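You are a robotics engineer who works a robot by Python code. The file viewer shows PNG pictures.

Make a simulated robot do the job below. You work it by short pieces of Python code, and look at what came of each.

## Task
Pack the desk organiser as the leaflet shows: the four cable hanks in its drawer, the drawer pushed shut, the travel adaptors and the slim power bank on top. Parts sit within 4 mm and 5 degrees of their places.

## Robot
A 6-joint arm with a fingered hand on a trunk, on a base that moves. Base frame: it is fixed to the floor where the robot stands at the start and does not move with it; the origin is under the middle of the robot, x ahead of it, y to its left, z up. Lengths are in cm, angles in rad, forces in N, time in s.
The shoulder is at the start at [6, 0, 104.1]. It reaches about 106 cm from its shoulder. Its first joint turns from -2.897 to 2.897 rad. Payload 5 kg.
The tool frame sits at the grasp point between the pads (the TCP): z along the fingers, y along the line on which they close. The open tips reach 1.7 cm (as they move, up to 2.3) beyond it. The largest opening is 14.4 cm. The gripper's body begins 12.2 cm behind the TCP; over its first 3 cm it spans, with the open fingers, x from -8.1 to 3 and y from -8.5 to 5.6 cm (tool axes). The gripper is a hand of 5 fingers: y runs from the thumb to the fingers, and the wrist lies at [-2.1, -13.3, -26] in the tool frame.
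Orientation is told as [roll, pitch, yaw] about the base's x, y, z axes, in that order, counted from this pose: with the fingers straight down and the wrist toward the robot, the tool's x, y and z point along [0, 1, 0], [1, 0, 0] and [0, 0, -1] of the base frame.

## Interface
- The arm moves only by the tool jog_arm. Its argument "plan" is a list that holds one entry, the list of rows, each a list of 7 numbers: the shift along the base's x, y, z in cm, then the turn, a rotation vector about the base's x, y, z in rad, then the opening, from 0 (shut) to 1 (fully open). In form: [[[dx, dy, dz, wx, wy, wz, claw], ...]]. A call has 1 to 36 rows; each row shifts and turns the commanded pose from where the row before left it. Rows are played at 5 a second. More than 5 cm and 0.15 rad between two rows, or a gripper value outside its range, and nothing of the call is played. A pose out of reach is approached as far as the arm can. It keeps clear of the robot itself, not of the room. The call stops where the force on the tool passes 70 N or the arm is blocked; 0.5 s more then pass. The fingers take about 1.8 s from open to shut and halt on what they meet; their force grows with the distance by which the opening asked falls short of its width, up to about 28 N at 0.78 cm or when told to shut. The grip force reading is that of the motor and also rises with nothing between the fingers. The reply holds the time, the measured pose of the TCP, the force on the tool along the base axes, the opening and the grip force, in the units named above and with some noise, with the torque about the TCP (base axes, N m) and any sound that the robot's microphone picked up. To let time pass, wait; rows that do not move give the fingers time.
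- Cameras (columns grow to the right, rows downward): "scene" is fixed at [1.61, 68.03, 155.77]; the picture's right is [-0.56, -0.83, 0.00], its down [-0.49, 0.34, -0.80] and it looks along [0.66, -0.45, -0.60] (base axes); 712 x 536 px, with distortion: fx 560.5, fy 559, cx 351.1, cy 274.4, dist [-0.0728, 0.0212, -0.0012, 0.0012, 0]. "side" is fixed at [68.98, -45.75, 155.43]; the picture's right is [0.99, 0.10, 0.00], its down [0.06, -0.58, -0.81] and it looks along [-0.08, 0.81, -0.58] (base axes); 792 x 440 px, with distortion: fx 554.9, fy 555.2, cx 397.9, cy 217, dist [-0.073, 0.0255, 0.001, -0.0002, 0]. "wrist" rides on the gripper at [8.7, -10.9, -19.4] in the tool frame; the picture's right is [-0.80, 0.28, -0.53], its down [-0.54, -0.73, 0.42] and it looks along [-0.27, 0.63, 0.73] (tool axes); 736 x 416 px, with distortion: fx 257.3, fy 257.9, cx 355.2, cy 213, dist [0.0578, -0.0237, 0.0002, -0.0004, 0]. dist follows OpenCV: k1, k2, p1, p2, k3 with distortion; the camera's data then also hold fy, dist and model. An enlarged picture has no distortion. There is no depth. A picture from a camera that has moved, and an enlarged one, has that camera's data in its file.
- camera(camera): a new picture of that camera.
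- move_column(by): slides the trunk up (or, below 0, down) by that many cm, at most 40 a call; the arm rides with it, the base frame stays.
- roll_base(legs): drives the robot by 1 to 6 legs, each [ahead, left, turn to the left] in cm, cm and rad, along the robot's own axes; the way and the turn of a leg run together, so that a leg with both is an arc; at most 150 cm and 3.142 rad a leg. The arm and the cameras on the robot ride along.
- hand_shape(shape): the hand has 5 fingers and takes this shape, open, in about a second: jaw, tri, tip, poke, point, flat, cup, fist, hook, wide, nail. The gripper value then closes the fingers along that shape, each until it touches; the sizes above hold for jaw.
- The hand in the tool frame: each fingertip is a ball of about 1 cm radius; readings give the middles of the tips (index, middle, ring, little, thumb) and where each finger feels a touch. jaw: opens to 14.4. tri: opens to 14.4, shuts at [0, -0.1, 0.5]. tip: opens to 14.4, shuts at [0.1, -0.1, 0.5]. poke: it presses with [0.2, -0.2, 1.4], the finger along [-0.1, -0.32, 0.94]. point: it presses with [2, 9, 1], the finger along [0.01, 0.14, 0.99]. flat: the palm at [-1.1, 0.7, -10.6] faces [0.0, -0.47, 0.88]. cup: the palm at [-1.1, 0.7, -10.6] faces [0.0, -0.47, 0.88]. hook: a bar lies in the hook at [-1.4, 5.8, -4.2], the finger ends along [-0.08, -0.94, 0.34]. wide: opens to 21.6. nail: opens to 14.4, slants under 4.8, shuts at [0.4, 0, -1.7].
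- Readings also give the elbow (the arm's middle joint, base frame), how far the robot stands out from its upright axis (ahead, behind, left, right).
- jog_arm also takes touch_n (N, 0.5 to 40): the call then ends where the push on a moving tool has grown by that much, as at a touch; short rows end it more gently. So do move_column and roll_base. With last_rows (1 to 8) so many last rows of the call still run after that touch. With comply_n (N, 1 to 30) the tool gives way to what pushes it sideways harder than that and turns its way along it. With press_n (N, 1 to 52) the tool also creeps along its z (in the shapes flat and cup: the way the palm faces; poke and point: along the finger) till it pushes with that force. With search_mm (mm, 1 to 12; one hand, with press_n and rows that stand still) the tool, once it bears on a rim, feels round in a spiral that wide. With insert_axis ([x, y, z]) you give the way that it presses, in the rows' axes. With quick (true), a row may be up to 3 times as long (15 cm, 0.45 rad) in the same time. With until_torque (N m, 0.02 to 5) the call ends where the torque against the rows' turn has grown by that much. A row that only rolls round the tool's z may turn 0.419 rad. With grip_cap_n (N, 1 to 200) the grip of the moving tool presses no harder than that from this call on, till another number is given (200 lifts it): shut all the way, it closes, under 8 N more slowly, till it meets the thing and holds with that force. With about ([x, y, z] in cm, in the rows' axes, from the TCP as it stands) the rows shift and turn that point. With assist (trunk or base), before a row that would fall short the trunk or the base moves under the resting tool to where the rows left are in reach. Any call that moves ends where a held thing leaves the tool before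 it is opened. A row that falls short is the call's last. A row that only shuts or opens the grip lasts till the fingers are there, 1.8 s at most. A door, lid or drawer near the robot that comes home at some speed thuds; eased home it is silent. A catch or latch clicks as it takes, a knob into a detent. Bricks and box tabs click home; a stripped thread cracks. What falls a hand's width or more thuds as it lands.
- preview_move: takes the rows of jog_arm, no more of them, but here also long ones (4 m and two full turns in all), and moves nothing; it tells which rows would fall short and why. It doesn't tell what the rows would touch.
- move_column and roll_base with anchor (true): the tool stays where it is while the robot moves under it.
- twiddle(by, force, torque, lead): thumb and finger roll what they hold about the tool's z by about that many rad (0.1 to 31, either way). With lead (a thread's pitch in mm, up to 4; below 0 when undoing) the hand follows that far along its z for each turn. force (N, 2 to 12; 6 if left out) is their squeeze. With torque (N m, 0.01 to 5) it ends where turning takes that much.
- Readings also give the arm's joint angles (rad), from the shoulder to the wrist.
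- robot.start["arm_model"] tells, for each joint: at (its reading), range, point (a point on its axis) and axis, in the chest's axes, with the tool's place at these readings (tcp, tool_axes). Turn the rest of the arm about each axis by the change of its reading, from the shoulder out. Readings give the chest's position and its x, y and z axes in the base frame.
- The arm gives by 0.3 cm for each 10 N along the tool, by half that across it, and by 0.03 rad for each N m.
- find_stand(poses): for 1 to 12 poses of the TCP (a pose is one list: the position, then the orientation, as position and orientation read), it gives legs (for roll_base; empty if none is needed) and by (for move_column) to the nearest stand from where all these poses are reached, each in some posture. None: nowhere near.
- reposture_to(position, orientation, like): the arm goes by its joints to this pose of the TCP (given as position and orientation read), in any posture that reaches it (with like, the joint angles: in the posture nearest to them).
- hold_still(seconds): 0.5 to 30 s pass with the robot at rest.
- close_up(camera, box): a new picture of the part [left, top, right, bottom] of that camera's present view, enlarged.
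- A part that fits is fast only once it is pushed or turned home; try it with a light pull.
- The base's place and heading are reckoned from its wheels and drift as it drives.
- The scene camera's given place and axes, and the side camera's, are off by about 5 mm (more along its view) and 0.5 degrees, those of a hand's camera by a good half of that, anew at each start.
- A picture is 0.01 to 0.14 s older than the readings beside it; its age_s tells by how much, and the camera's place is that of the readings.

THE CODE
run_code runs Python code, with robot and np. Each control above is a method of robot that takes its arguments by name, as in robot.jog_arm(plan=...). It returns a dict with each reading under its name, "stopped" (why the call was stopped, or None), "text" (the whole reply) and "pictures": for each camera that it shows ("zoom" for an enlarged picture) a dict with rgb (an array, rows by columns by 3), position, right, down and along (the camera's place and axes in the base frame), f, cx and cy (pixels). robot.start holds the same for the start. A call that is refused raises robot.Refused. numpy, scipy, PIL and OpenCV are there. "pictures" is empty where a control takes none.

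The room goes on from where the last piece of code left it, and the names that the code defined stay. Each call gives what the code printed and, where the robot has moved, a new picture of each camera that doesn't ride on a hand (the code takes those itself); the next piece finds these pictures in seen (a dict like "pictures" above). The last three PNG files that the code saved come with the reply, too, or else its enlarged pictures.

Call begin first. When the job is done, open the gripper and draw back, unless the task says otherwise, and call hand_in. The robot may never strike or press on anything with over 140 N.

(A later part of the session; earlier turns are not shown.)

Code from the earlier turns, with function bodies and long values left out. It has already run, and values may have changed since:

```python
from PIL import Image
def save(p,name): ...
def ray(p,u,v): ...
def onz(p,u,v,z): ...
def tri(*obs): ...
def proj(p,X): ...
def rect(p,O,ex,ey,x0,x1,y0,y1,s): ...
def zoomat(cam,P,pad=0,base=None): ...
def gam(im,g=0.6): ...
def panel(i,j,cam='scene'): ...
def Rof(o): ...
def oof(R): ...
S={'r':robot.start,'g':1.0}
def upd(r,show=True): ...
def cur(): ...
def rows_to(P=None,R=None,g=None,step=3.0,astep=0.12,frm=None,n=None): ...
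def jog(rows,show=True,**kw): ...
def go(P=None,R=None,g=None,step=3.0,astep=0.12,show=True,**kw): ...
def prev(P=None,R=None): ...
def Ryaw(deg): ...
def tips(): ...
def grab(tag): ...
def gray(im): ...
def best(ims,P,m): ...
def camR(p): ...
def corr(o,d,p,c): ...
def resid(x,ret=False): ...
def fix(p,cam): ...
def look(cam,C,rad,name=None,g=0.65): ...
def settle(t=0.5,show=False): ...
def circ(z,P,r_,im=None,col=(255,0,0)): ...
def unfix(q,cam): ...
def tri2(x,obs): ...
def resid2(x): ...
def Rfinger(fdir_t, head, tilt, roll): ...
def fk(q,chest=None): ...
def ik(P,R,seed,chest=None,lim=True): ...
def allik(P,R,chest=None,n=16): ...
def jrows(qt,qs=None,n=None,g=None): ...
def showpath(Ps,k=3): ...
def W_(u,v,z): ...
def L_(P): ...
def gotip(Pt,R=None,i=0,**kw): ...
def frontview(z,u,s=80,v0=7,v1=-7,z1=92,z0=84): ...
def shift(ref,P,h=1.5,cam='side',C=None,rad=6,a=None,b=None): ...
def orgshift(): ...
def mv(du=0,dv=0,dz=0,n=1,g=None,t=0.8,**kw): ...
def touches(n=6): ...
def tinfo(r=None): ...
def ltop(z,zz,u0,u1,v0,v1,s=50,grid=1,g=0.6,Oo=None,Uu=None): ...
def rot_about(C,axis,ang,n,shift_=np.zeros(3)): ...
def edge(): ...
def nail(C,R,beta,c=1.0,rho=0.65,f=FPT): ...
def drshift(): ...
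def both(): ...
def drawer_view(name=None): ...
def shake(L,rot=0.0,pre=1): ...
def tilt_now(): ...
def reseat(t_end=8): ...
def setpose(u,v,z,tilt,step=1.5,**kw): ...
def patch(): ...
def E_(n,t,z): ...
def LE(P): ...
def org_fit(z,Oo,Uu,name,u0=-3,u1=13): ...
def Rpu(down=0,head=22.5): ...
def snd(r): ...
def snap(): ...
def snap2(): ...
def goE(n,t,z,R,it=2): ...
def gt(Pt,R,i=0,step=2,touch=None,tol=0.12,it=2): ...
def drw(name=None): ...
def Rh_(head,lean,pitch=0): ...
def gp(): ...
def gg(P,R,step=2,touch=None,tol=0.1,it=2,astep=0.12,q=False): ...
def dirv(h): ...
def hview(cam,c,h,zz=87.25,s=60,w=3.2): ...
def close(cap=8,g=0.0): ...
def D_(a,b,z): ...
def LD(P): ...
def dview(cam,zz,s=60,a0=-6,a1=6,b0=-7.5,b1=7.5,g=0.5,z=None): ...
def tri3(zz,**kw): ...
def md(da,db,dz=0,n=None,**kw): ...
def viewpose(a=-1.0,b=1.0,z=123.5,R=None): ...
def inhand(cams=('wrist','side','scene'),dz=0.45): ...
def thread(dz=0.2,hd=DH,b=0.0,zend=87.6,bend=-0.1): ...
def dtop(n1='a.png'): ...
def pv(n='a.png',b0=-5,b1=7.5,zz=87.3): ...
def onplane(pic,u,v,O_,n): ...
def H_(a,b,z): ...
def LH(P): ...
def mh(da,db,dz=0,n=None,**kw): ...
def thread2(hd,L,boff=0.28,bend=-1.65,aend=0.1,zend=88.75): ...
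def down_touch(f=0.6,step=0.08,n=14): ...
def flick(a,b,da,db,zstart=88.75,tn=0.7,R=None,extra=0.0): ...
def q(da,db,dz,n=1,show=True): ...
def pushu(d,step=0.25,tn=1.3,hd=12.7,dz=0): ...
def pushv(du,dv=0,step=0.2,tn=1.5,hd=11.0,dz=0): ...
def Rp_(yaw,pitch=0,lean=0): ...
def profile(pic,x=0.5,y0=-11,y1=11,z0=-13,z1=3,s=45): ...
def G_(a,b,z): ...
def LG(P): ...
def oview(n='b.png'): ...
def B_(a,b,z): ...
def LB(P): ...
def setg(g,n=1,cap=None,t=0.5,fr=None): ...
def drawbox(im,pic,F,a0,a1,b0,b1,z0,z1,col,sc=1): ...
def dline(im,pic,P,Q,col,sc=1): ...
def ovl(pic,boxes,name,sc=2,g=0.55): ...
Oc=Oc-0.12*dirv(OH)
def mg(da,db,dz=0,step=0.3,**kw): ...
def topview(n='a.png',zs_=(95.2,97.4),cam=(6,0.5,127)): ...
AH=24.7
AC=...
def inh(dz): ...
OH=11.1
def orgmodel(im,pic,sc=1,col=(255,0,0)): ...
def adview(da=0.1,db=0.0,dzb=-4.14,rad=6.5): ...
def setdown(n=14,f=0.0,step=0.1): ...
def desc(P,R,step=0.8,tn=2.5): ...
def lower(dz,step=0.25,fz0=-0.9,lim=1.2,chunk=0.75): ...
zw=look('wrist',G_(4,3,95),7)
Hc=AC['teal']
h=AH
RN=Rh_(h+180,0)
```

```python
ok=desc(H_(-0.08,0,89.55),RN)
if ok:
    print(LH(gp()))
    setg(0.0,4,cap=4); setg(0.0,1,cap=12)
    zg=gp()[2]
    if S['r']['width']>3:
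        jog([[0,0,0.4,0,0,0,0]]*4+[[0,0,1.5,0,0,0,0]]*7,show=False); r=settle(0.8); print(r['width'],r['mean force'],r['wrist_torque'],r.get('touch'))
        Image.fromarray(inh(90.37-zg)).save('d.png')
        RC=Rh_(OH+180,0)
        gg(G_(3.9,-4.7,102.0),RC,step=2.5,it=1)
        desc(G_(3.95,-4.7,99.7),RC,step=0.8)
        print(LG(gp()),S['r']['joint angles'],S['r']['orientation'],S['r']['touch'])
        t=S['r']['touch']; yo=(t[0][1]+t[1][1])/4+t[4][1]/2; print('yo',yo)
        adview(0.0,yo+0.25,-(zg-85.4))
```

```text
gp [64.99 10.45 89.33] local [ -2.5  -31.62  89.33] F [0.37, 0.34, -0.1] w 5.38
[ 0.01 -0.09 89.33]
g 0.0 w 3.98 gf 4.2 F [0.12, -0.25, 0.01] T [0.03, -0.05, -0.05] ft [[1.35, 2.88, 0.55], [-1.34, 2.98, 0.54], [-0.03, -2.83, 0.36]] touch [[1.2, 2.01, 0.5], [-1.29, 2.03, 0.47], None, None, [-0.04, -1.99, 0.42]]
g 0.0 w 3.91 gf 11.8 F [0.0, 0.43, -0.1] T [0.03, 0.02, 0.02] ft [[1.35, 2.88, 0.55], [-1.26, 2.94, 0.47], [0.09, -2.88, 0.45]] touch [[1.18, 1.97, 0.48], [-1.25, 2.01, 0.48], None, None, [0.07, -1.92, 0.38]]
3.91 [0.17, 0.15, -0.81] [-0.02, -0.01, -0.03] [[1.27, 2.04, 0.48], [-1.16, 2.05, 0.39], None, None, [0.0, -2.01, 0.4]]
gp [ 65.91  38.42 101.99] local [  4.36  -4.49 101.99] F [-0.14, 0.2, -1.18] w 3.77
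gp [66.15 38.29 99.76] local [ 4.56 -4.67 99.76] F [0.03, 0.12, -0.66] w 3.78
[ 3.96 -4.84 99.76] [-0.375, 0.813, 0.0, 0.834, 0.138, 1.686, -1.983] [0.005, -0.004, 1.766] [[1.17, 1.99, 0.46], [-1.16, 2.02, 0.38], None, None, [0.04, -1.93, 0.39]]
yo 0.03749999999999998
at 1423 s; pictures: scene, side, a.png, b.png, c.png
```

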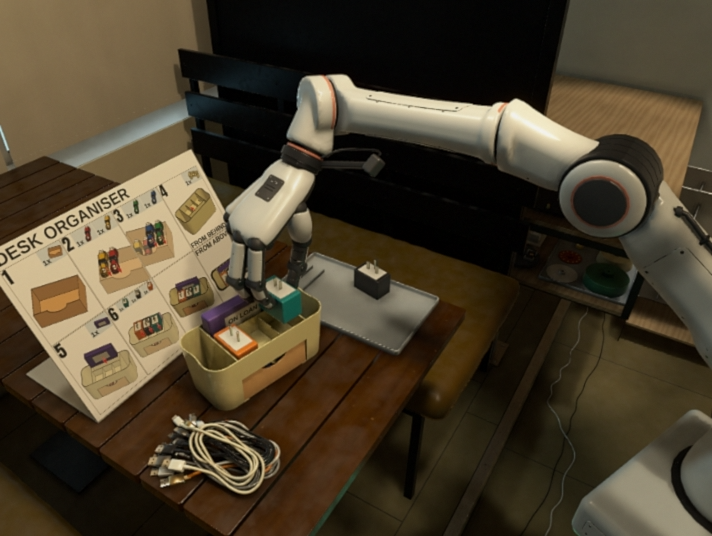

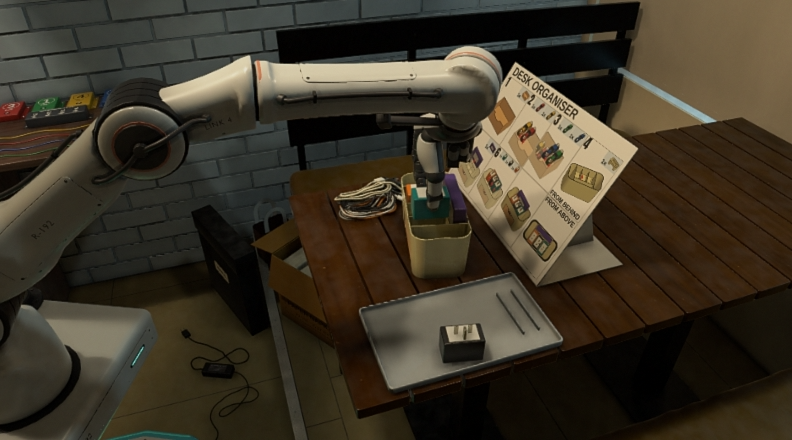

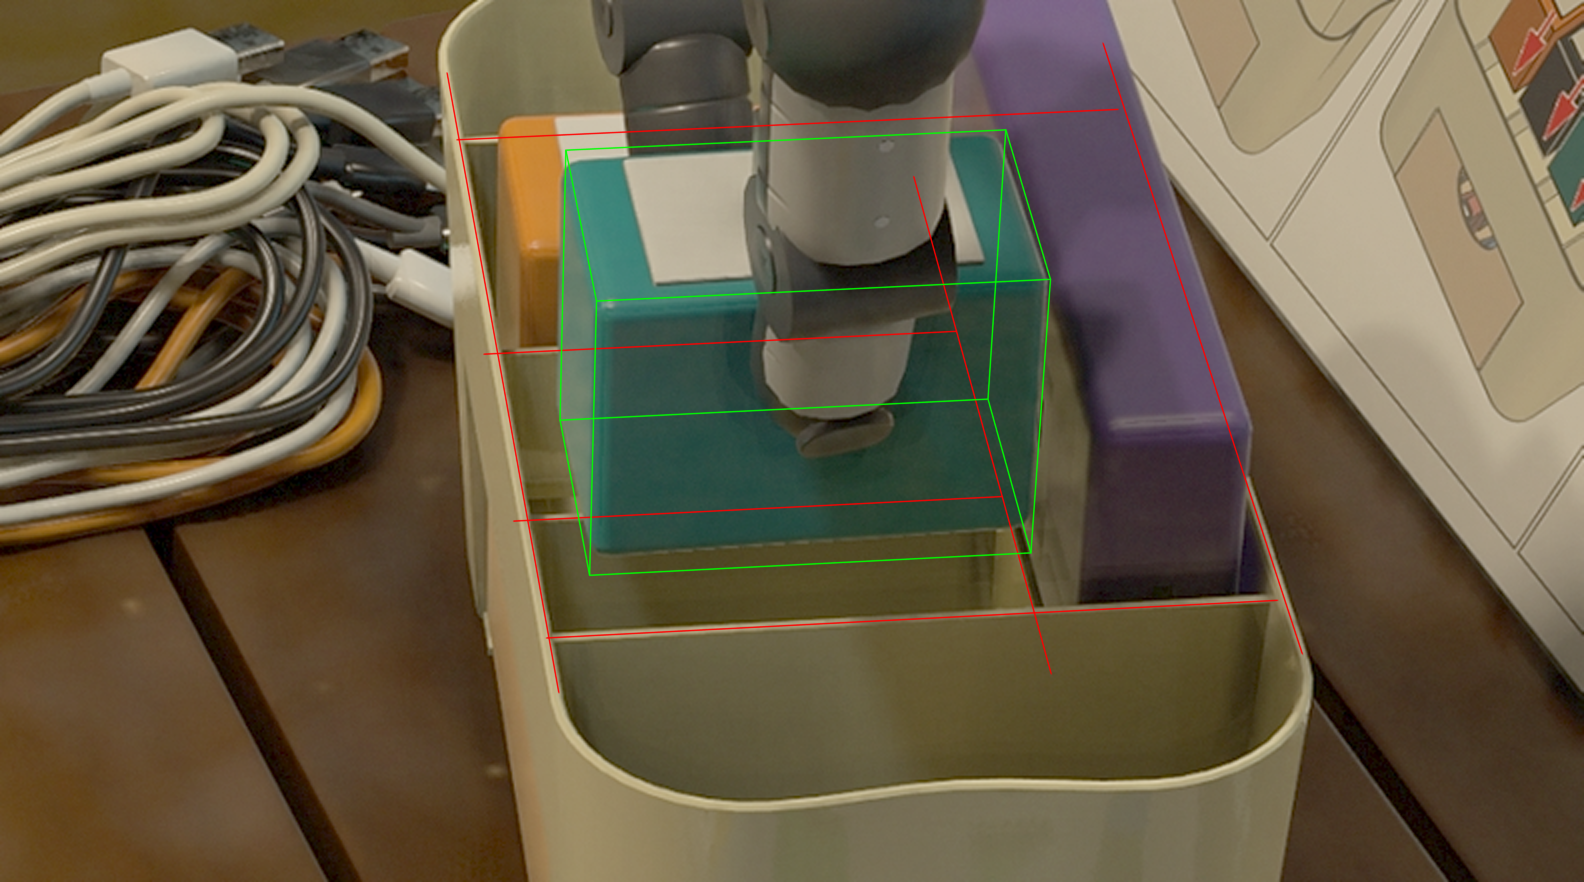

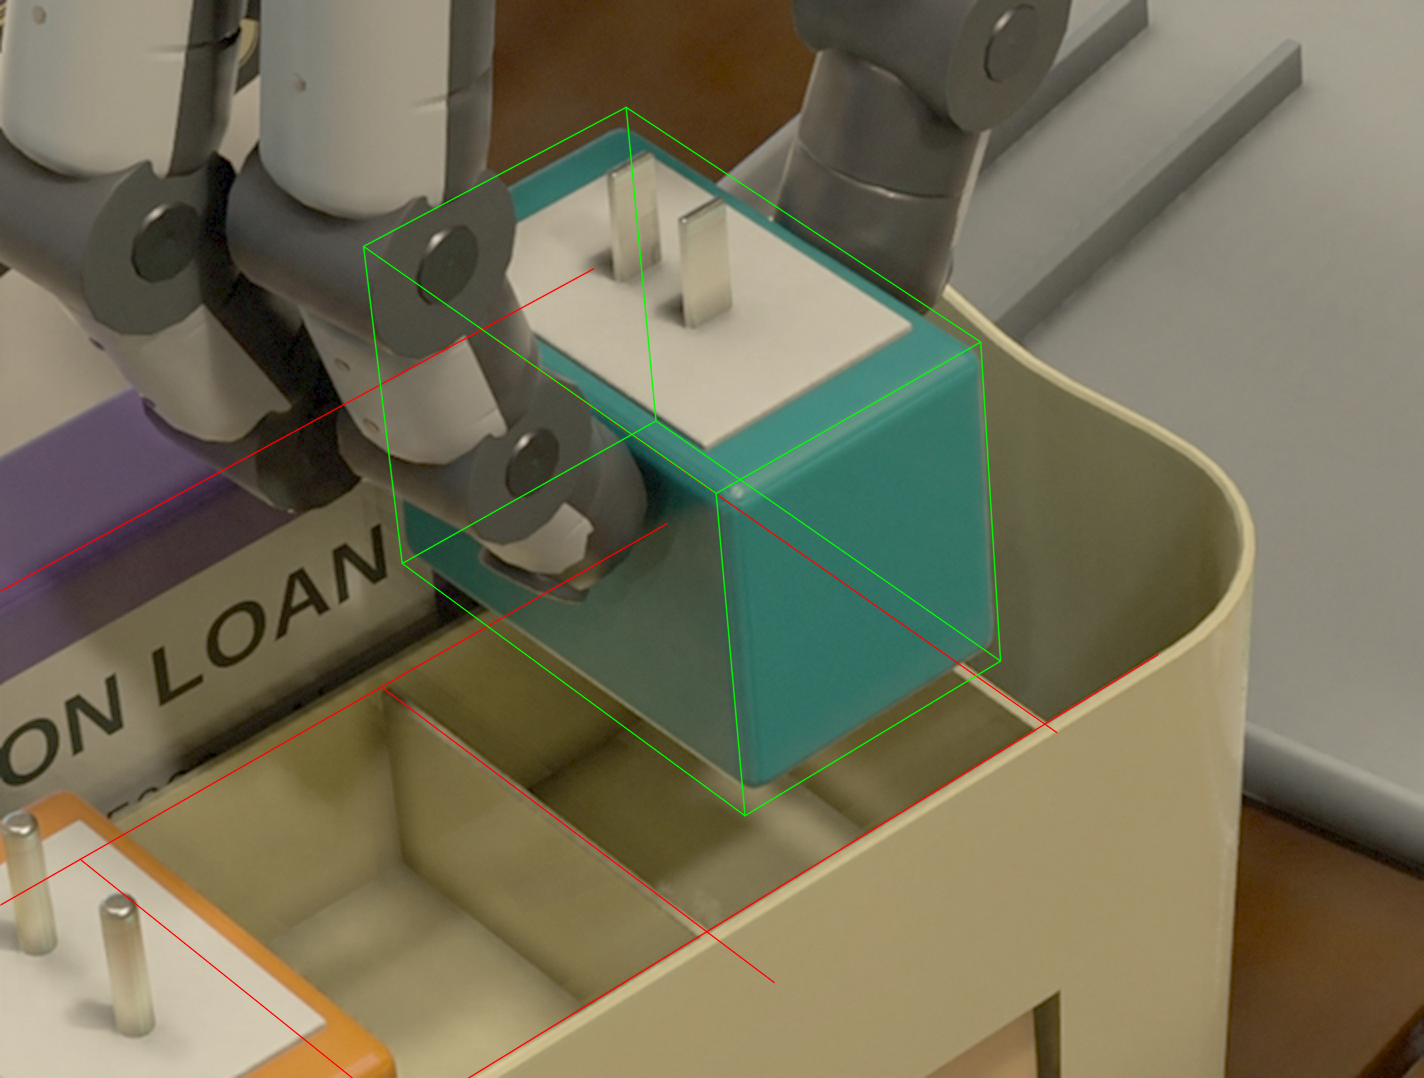

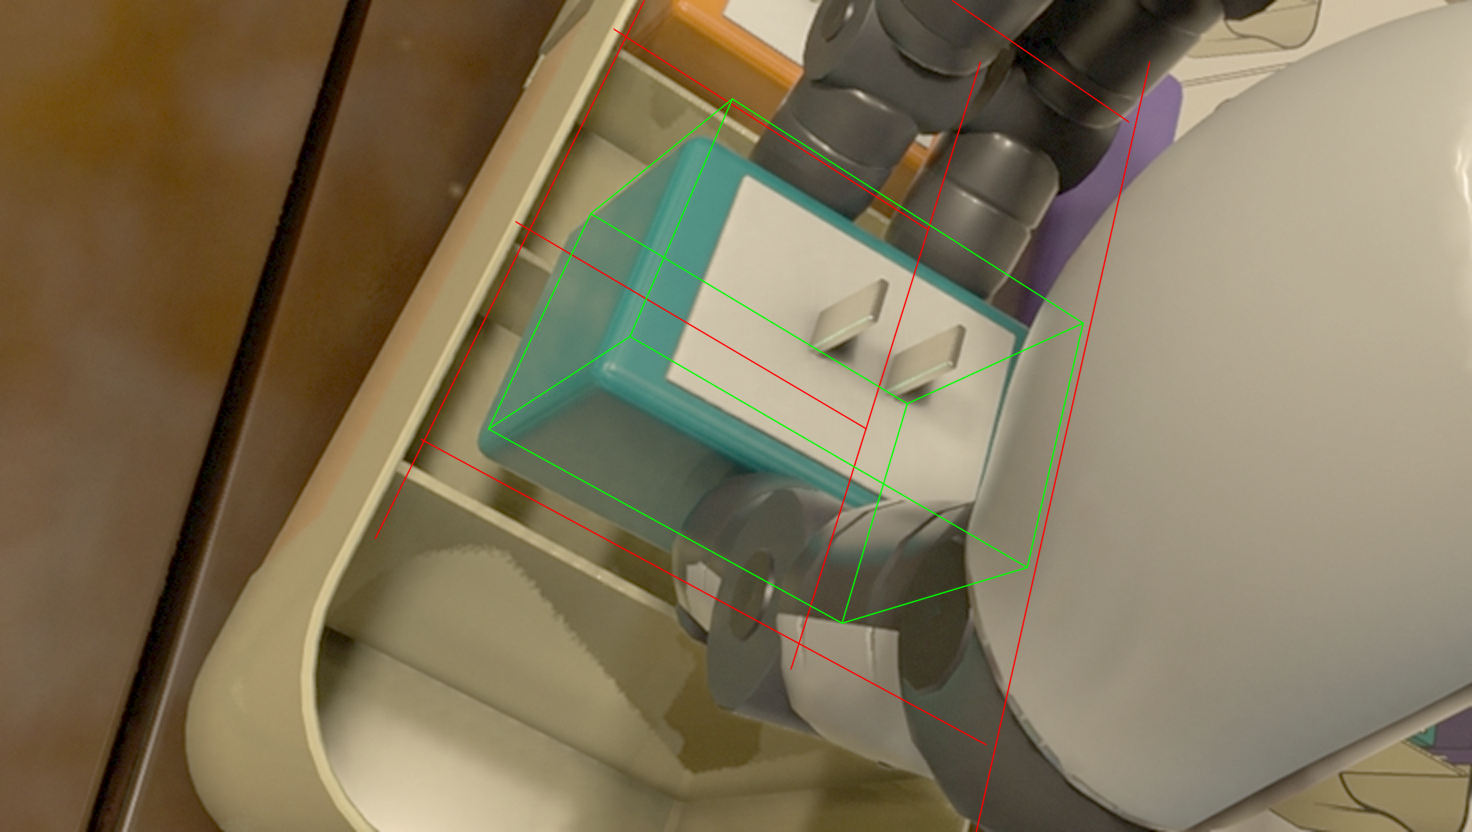

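```python
import inspect
print(LG(gp()) if callable(gp) else None)
```

```text
[ 3.96 -4.84 99.76]
at 1423 s; pictures: none, as the robot has not moved
```

```python
r=settle(0.8); print(r['mean force'],r['width'],r['grip_force'])
ok=lower(3.0,fz0=-0.85)
print(ok)
adview(0.0,0.3,-3.95)
```

```text
[-0.44, 0.0, -0.88] 3.8 11.7
[ 3.99 -4.69 98.94] [ 0.15  0.06 -0.95] [0.04, 0.0, 0.02] 
[ 3.97 -4.81 98.2 ] [-0.33  0.08 -1.13] [0.02, 0.01, -0.02] 
[ 3.81 -4.66 97.41] [ 0.29 -0.14 -0.91] [-0.05, -0.01, -0.02] 
[ 4.04 -4.66 96.64] [ 0.14 -0.86 -0.8 ] [-0.05, 0.01, -0.03] 
True
at 1431 s; pictures: scene, side, a.png, b.png, c.png
```

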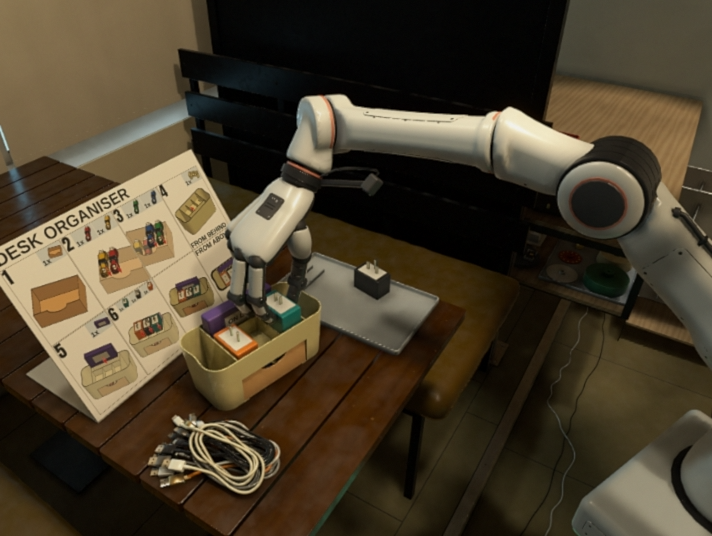

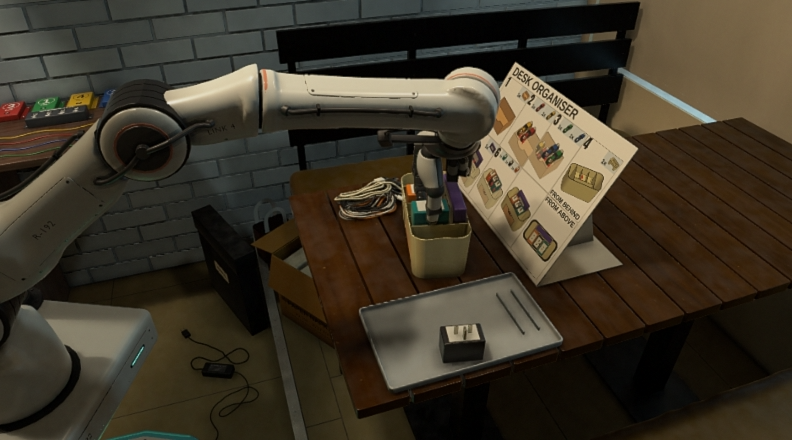

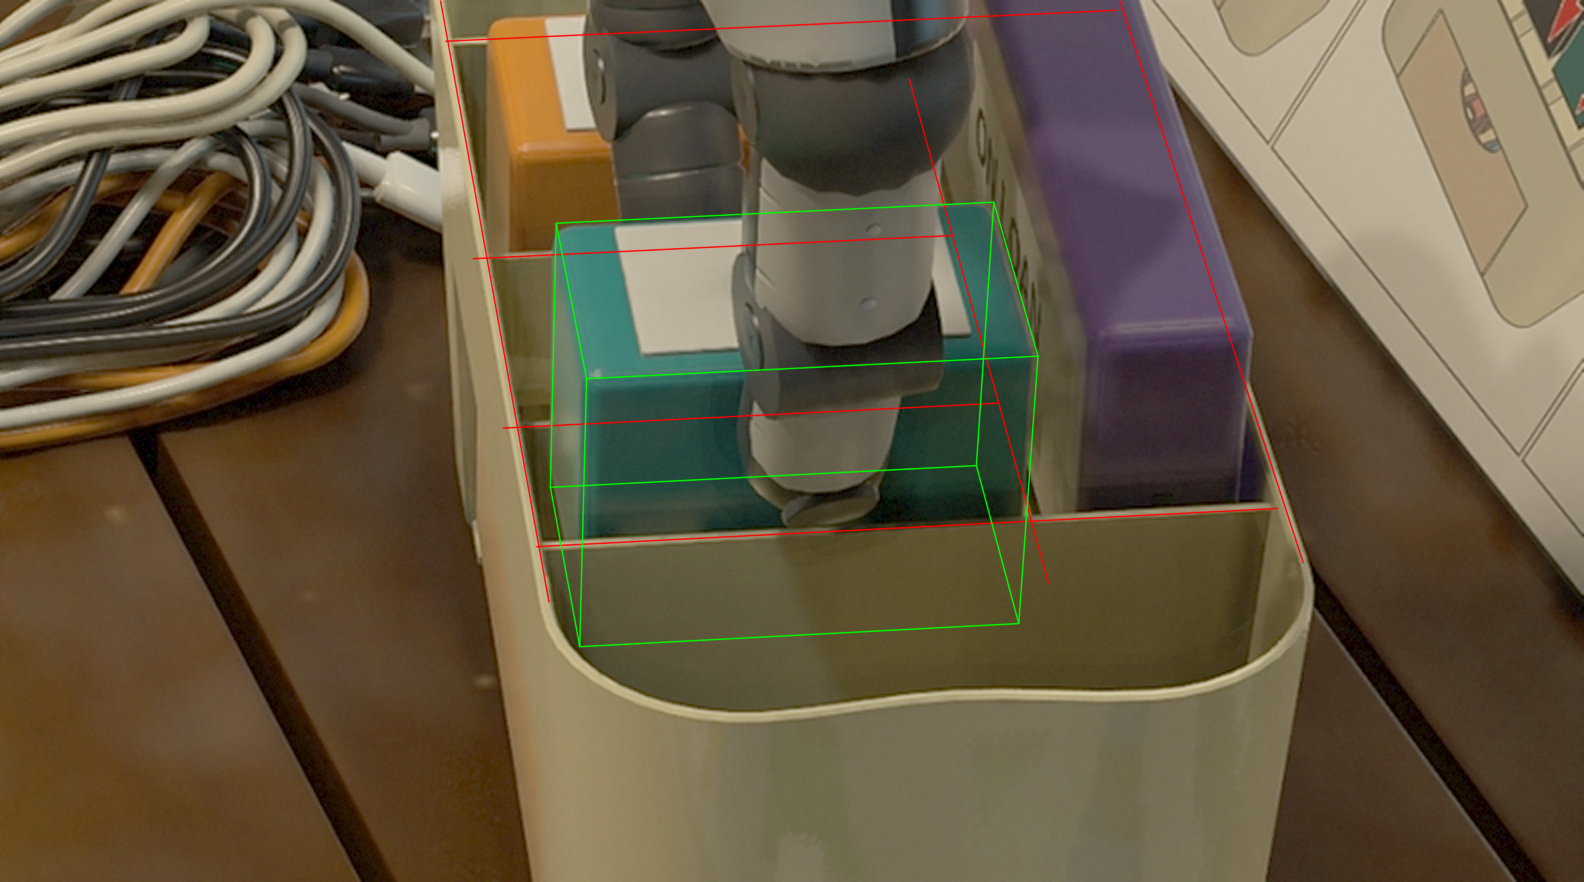

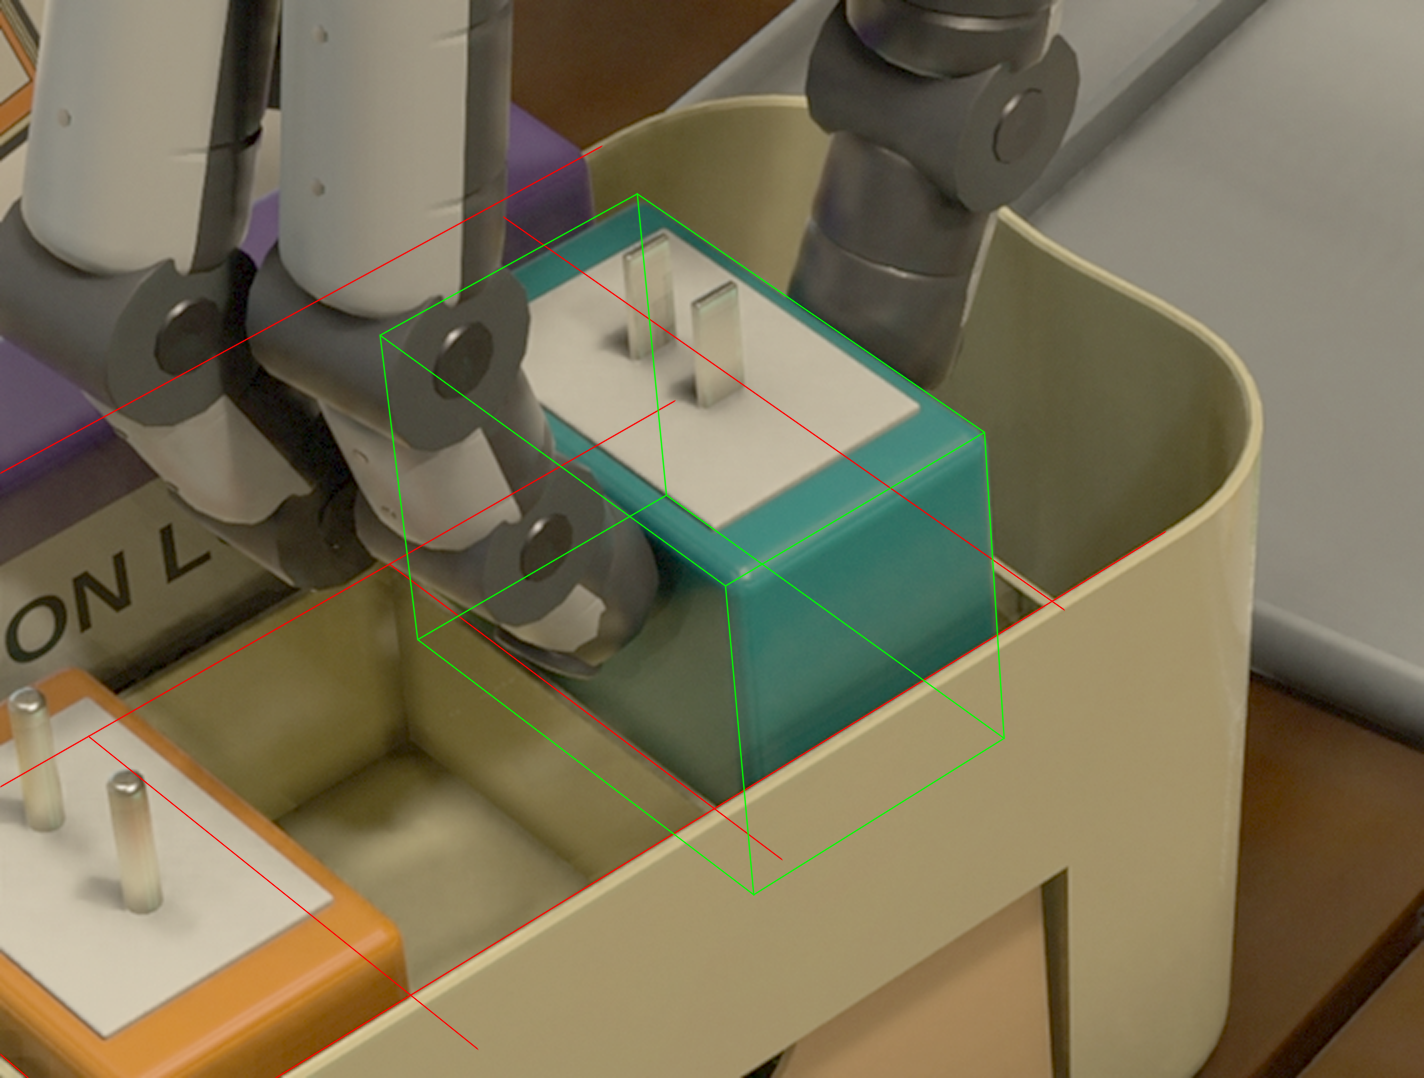

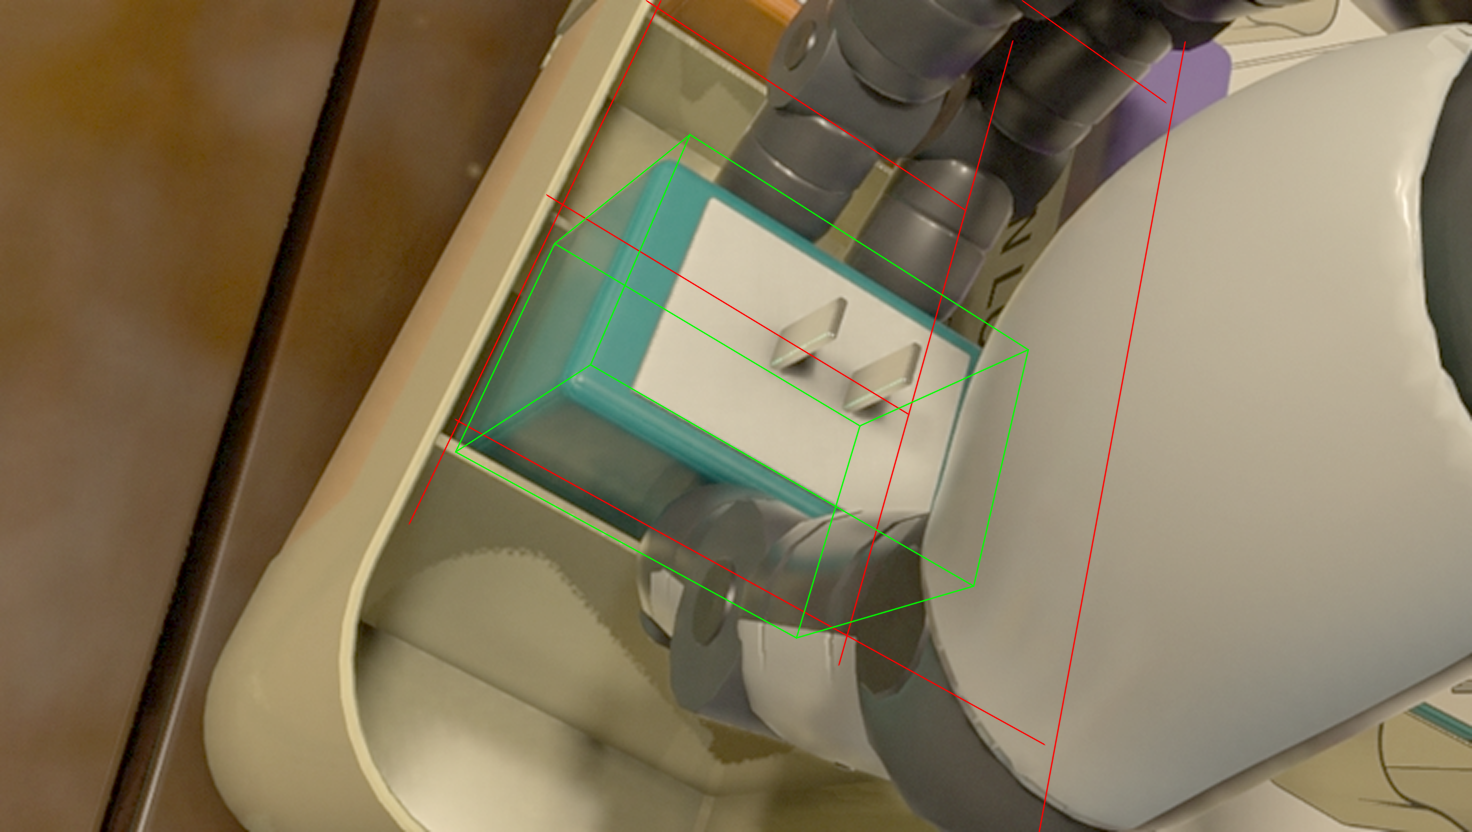

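```python
mg(-0.03,-0.1,0)
for k in range(9):
    jog([[0,0,-0.1,0,0,0,S['g']]],show=False); r=settle(0.7); F=np.array(r['mean force'])
    print(LG(gp()),F,r['wrist_torque'],r.get('touch'))
    if F[2]>0.0 or np.linalg.norm(F[:2])>1.6 or gp()[2]<95.75: break
adview(0.0,0.25,-3.95)
```

```text
gp [ 3.93 -4.77 96.75] [0.12, 0.23, -0.85] [-0.03, 0.0, 0.0] None
[ 3.92 -4.64 96.49] [-0.14 -0.02 -0.74] [-0.01, 0.06, 0.02] [[1.13, 2.0, 0.63], [-1.21, 2.15, 0.41], None, None, [0.01, -1.99, 0.46]]
[ 3.81 -4.8  96.41] [-0.38  0.15 -1.01] [0.01, 0.01, -0.01] [[1.09, 1.99, 0.61], [-1.23, 2.13, 0.35], None, None, [-0.05, -1.94, 0.39]]
[ 4.03 -4.72 96.31] [ 0.15  0.25 -0.49] [-0.02, 0.02, 0.01] [[1.1, 2.09, 0.55], [-1.2, 2.09, 0.44], None, None, [0.02, -2.03, 0.46]]
[ 4.13 -4.67 96.24] [-0.06 -0.17 -0.89] [0.02, -0.01, 0.01] [[1.14, 2.01, 0.67], [-1.16, 2.04, 0.53], None, None, [-0.07, -2.01, 0.36]]
[ 4.04 -4.82 96.02] [-0.28  0.39 -1.2 ] [-0.02, 0.01, -0.03] [[1.12, 2.0, 0.62], [-1.25, 2.08, 0.42], None, None, [0.01, -2.0, 0.34]]
[ 3.94 -4.87 96.01] [ 0.18 -0.15 -1.12] [-0.03, -0.01, 0.01] [[1.14, 2.03, 0.57], [-1.19, 2.13, 0.32], None, None, [-0.07, -2.01, 0.42]]
[ 4.08 -4.91 95.88] [ 0.08  0.03 -0.88] [0.0, 0.0, 0.02] [[1.32, 1.98, 0.48], [-1.21, 2.01, 0.37], None, None, [0.12, -2.03, 0.47]]
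[ 3.88 -4.74 95.93] [ 0.18  0.1  -1.03] [0.02, -0.03, 0.01] [[1.31, 1.93, 0.46], [-1.22, 2.01, 0.4], None, None, [0.12, -2.05, 0.39]]
[ 3.88 -4.74 95.93] [-0.12 -0.18 -0.5 ] [0.01, 0.0, 0.0] [[1.31, 2.0, 0.55], [-1.2, 1.99, 0.44], None, None, [0.1, -2.0, 0.36]]
at 1443 s; pictures: scene, side, a.png, b.png, c.png
```

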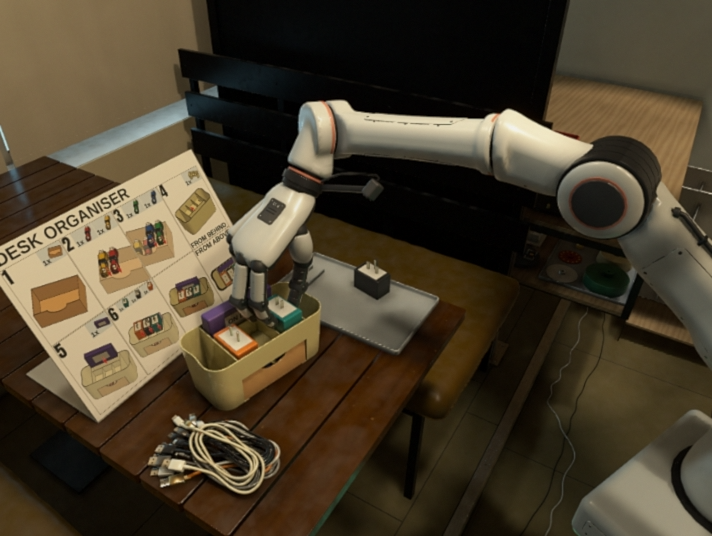

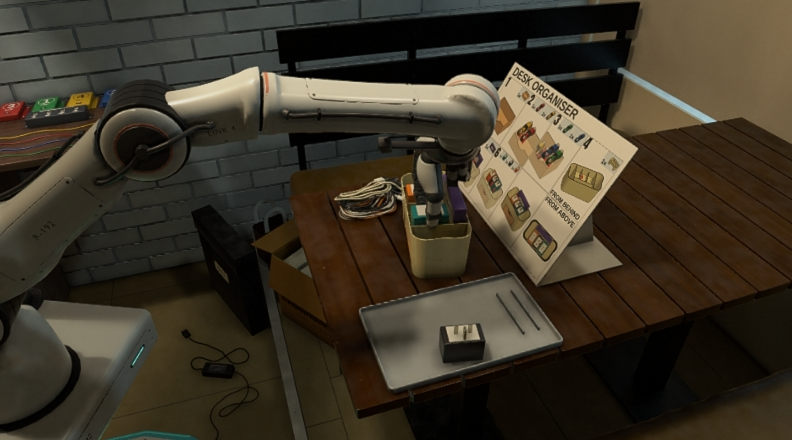

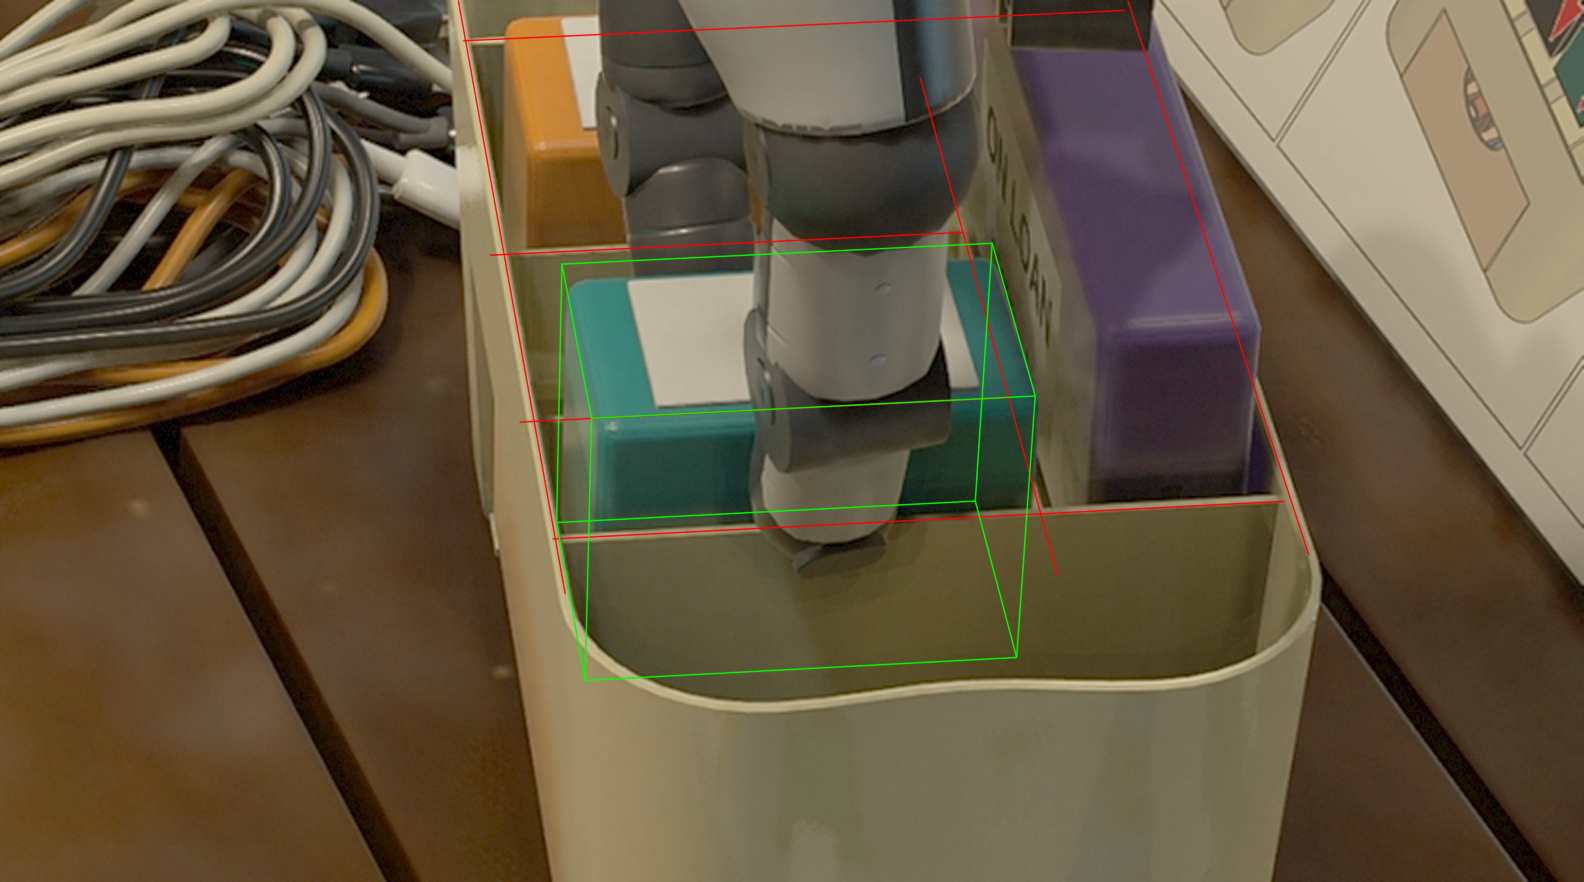

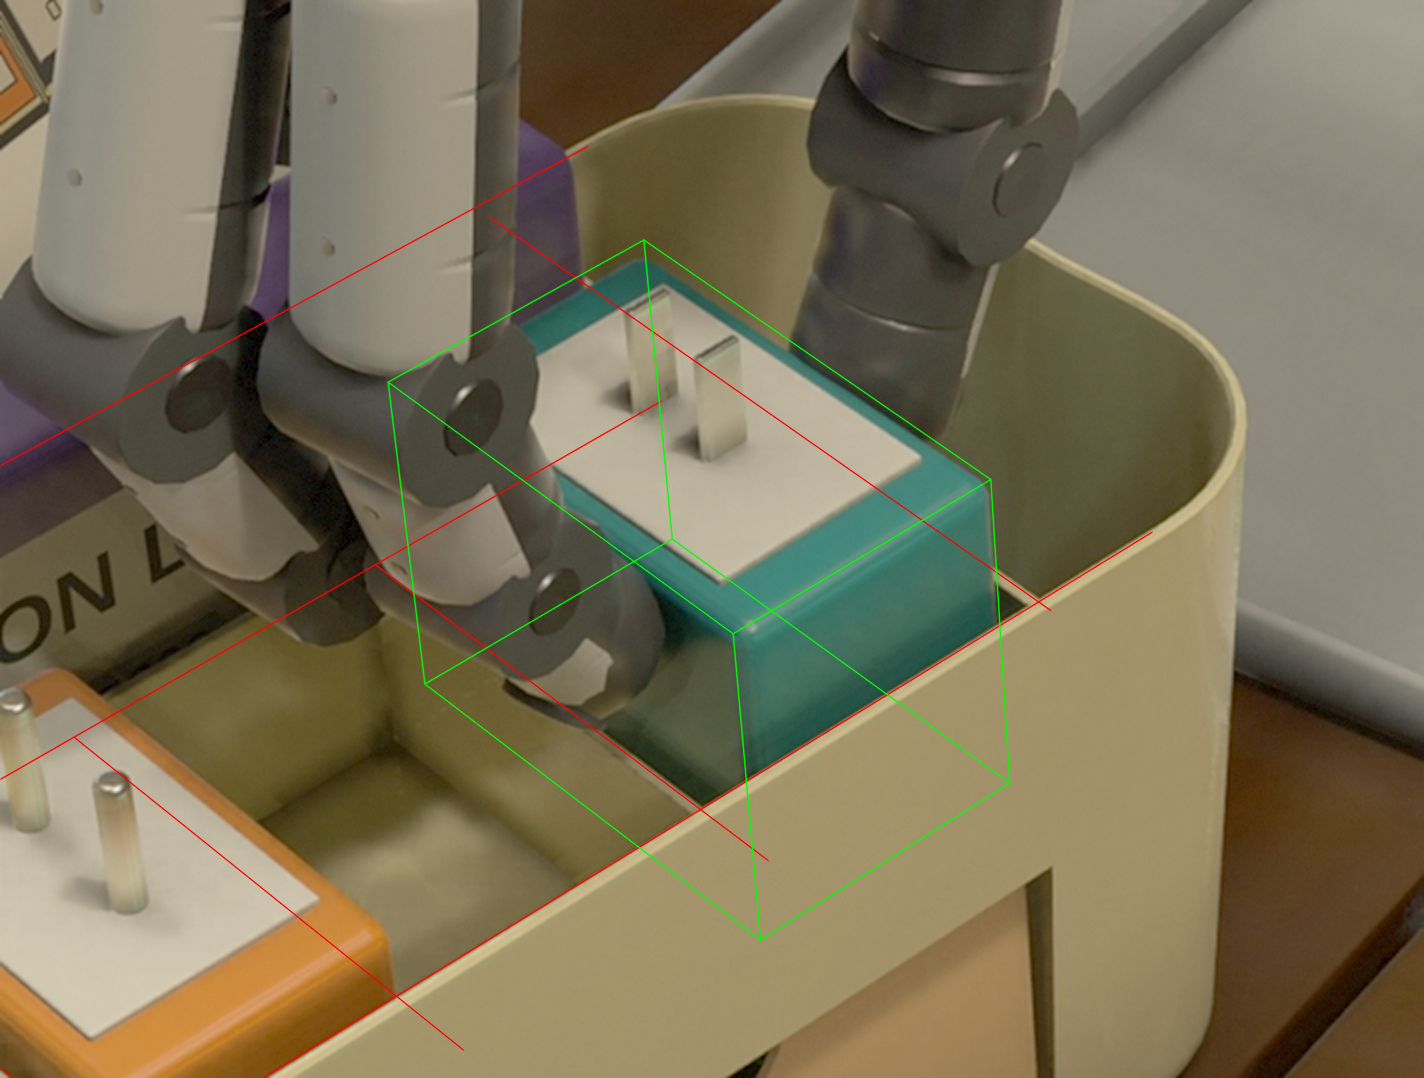

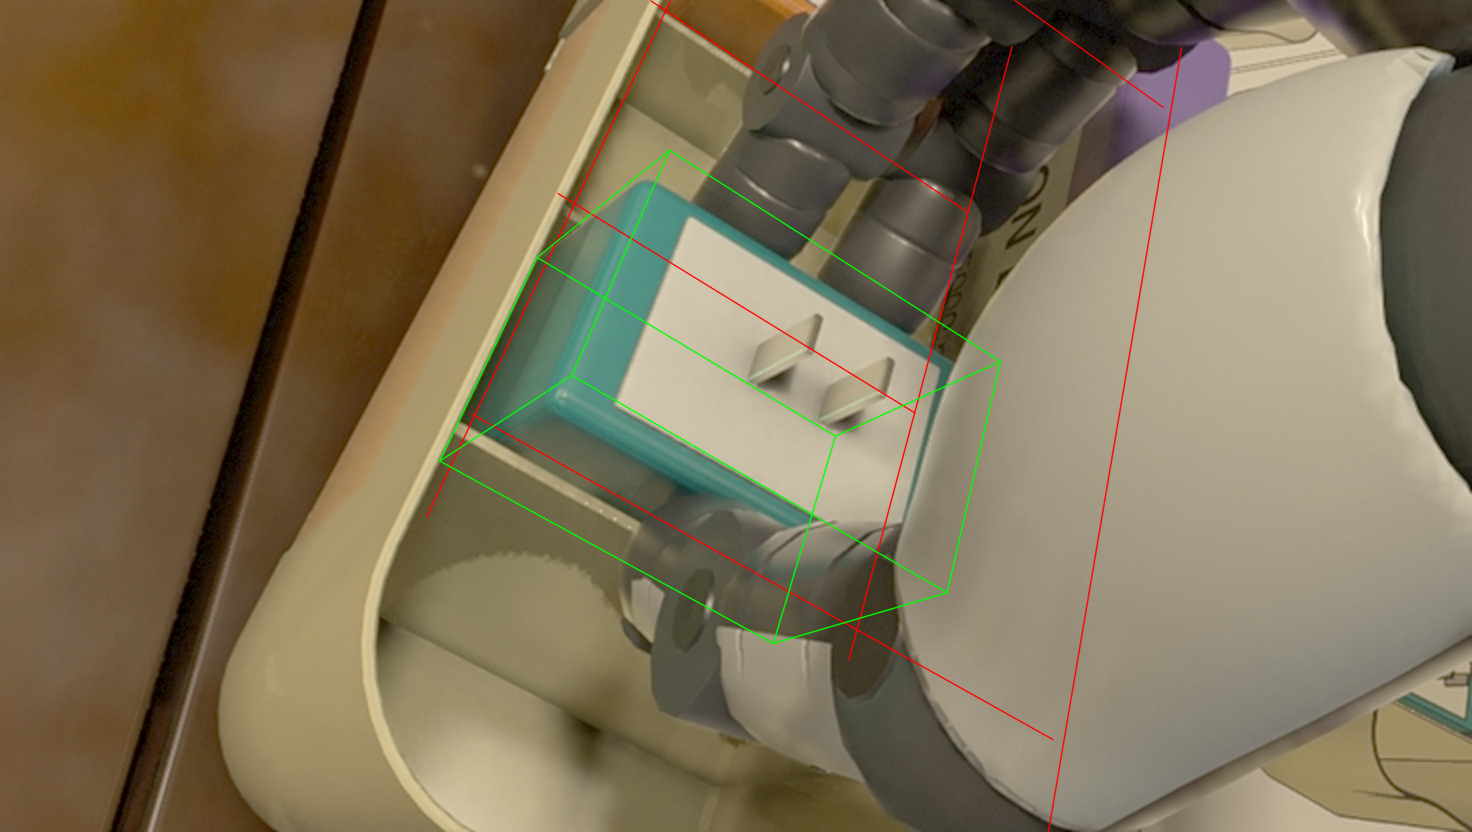

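```python
jog([[0,0,-0.08,0,0,0,S['g']]],show=False); r=settle(0.7); print(LG(gp()),r['mean force'])
setg(0.29,2); setg(0.34,1)
mg(0,0,6,1.0)
zs=look('side',G_(4,0,95),9); zc=look('scene',G_(4,0,95),9)
Image.fromarray(np.hstack([ltop(z_,95.7,-1,12,-8,8,50,1,0.6,Oc,dirv(OH)) for z_ in (zs,zc)])).save('a.png')
Image.fromarray(gam(zc['rgb'],0.65)).save('b.png')
```

```text
[ 4.04 -4.79 95.61] [0.22, -0.08, -0.87]
g 0.29 w 4.1 gf 0.0 F [-0.01, -0.28, -0.06] T [0.01, 0.01, 0.0] ft [[1.26, 3.01, 0.64], [-1.24, 2.98, 0.58], [-0.02, -3.23, 0.45]] touch None
g 0.34 w 4.82 gf 0.1 F [0.02, 0.26, -0.14] T [0.0, 0.0, -0.01] ft [[1.28, 3.49, 0.6], [-1.21, 3.37, 0.55], [0.01, -3.47, 0.39]] touch None
gp [  4.09  -4.75 101.61] [0.14, 0.31, 0.07] [0.0, 0.01, -0.01] None
at 1449 s; pictures: scene, side, a.png, b.png
```

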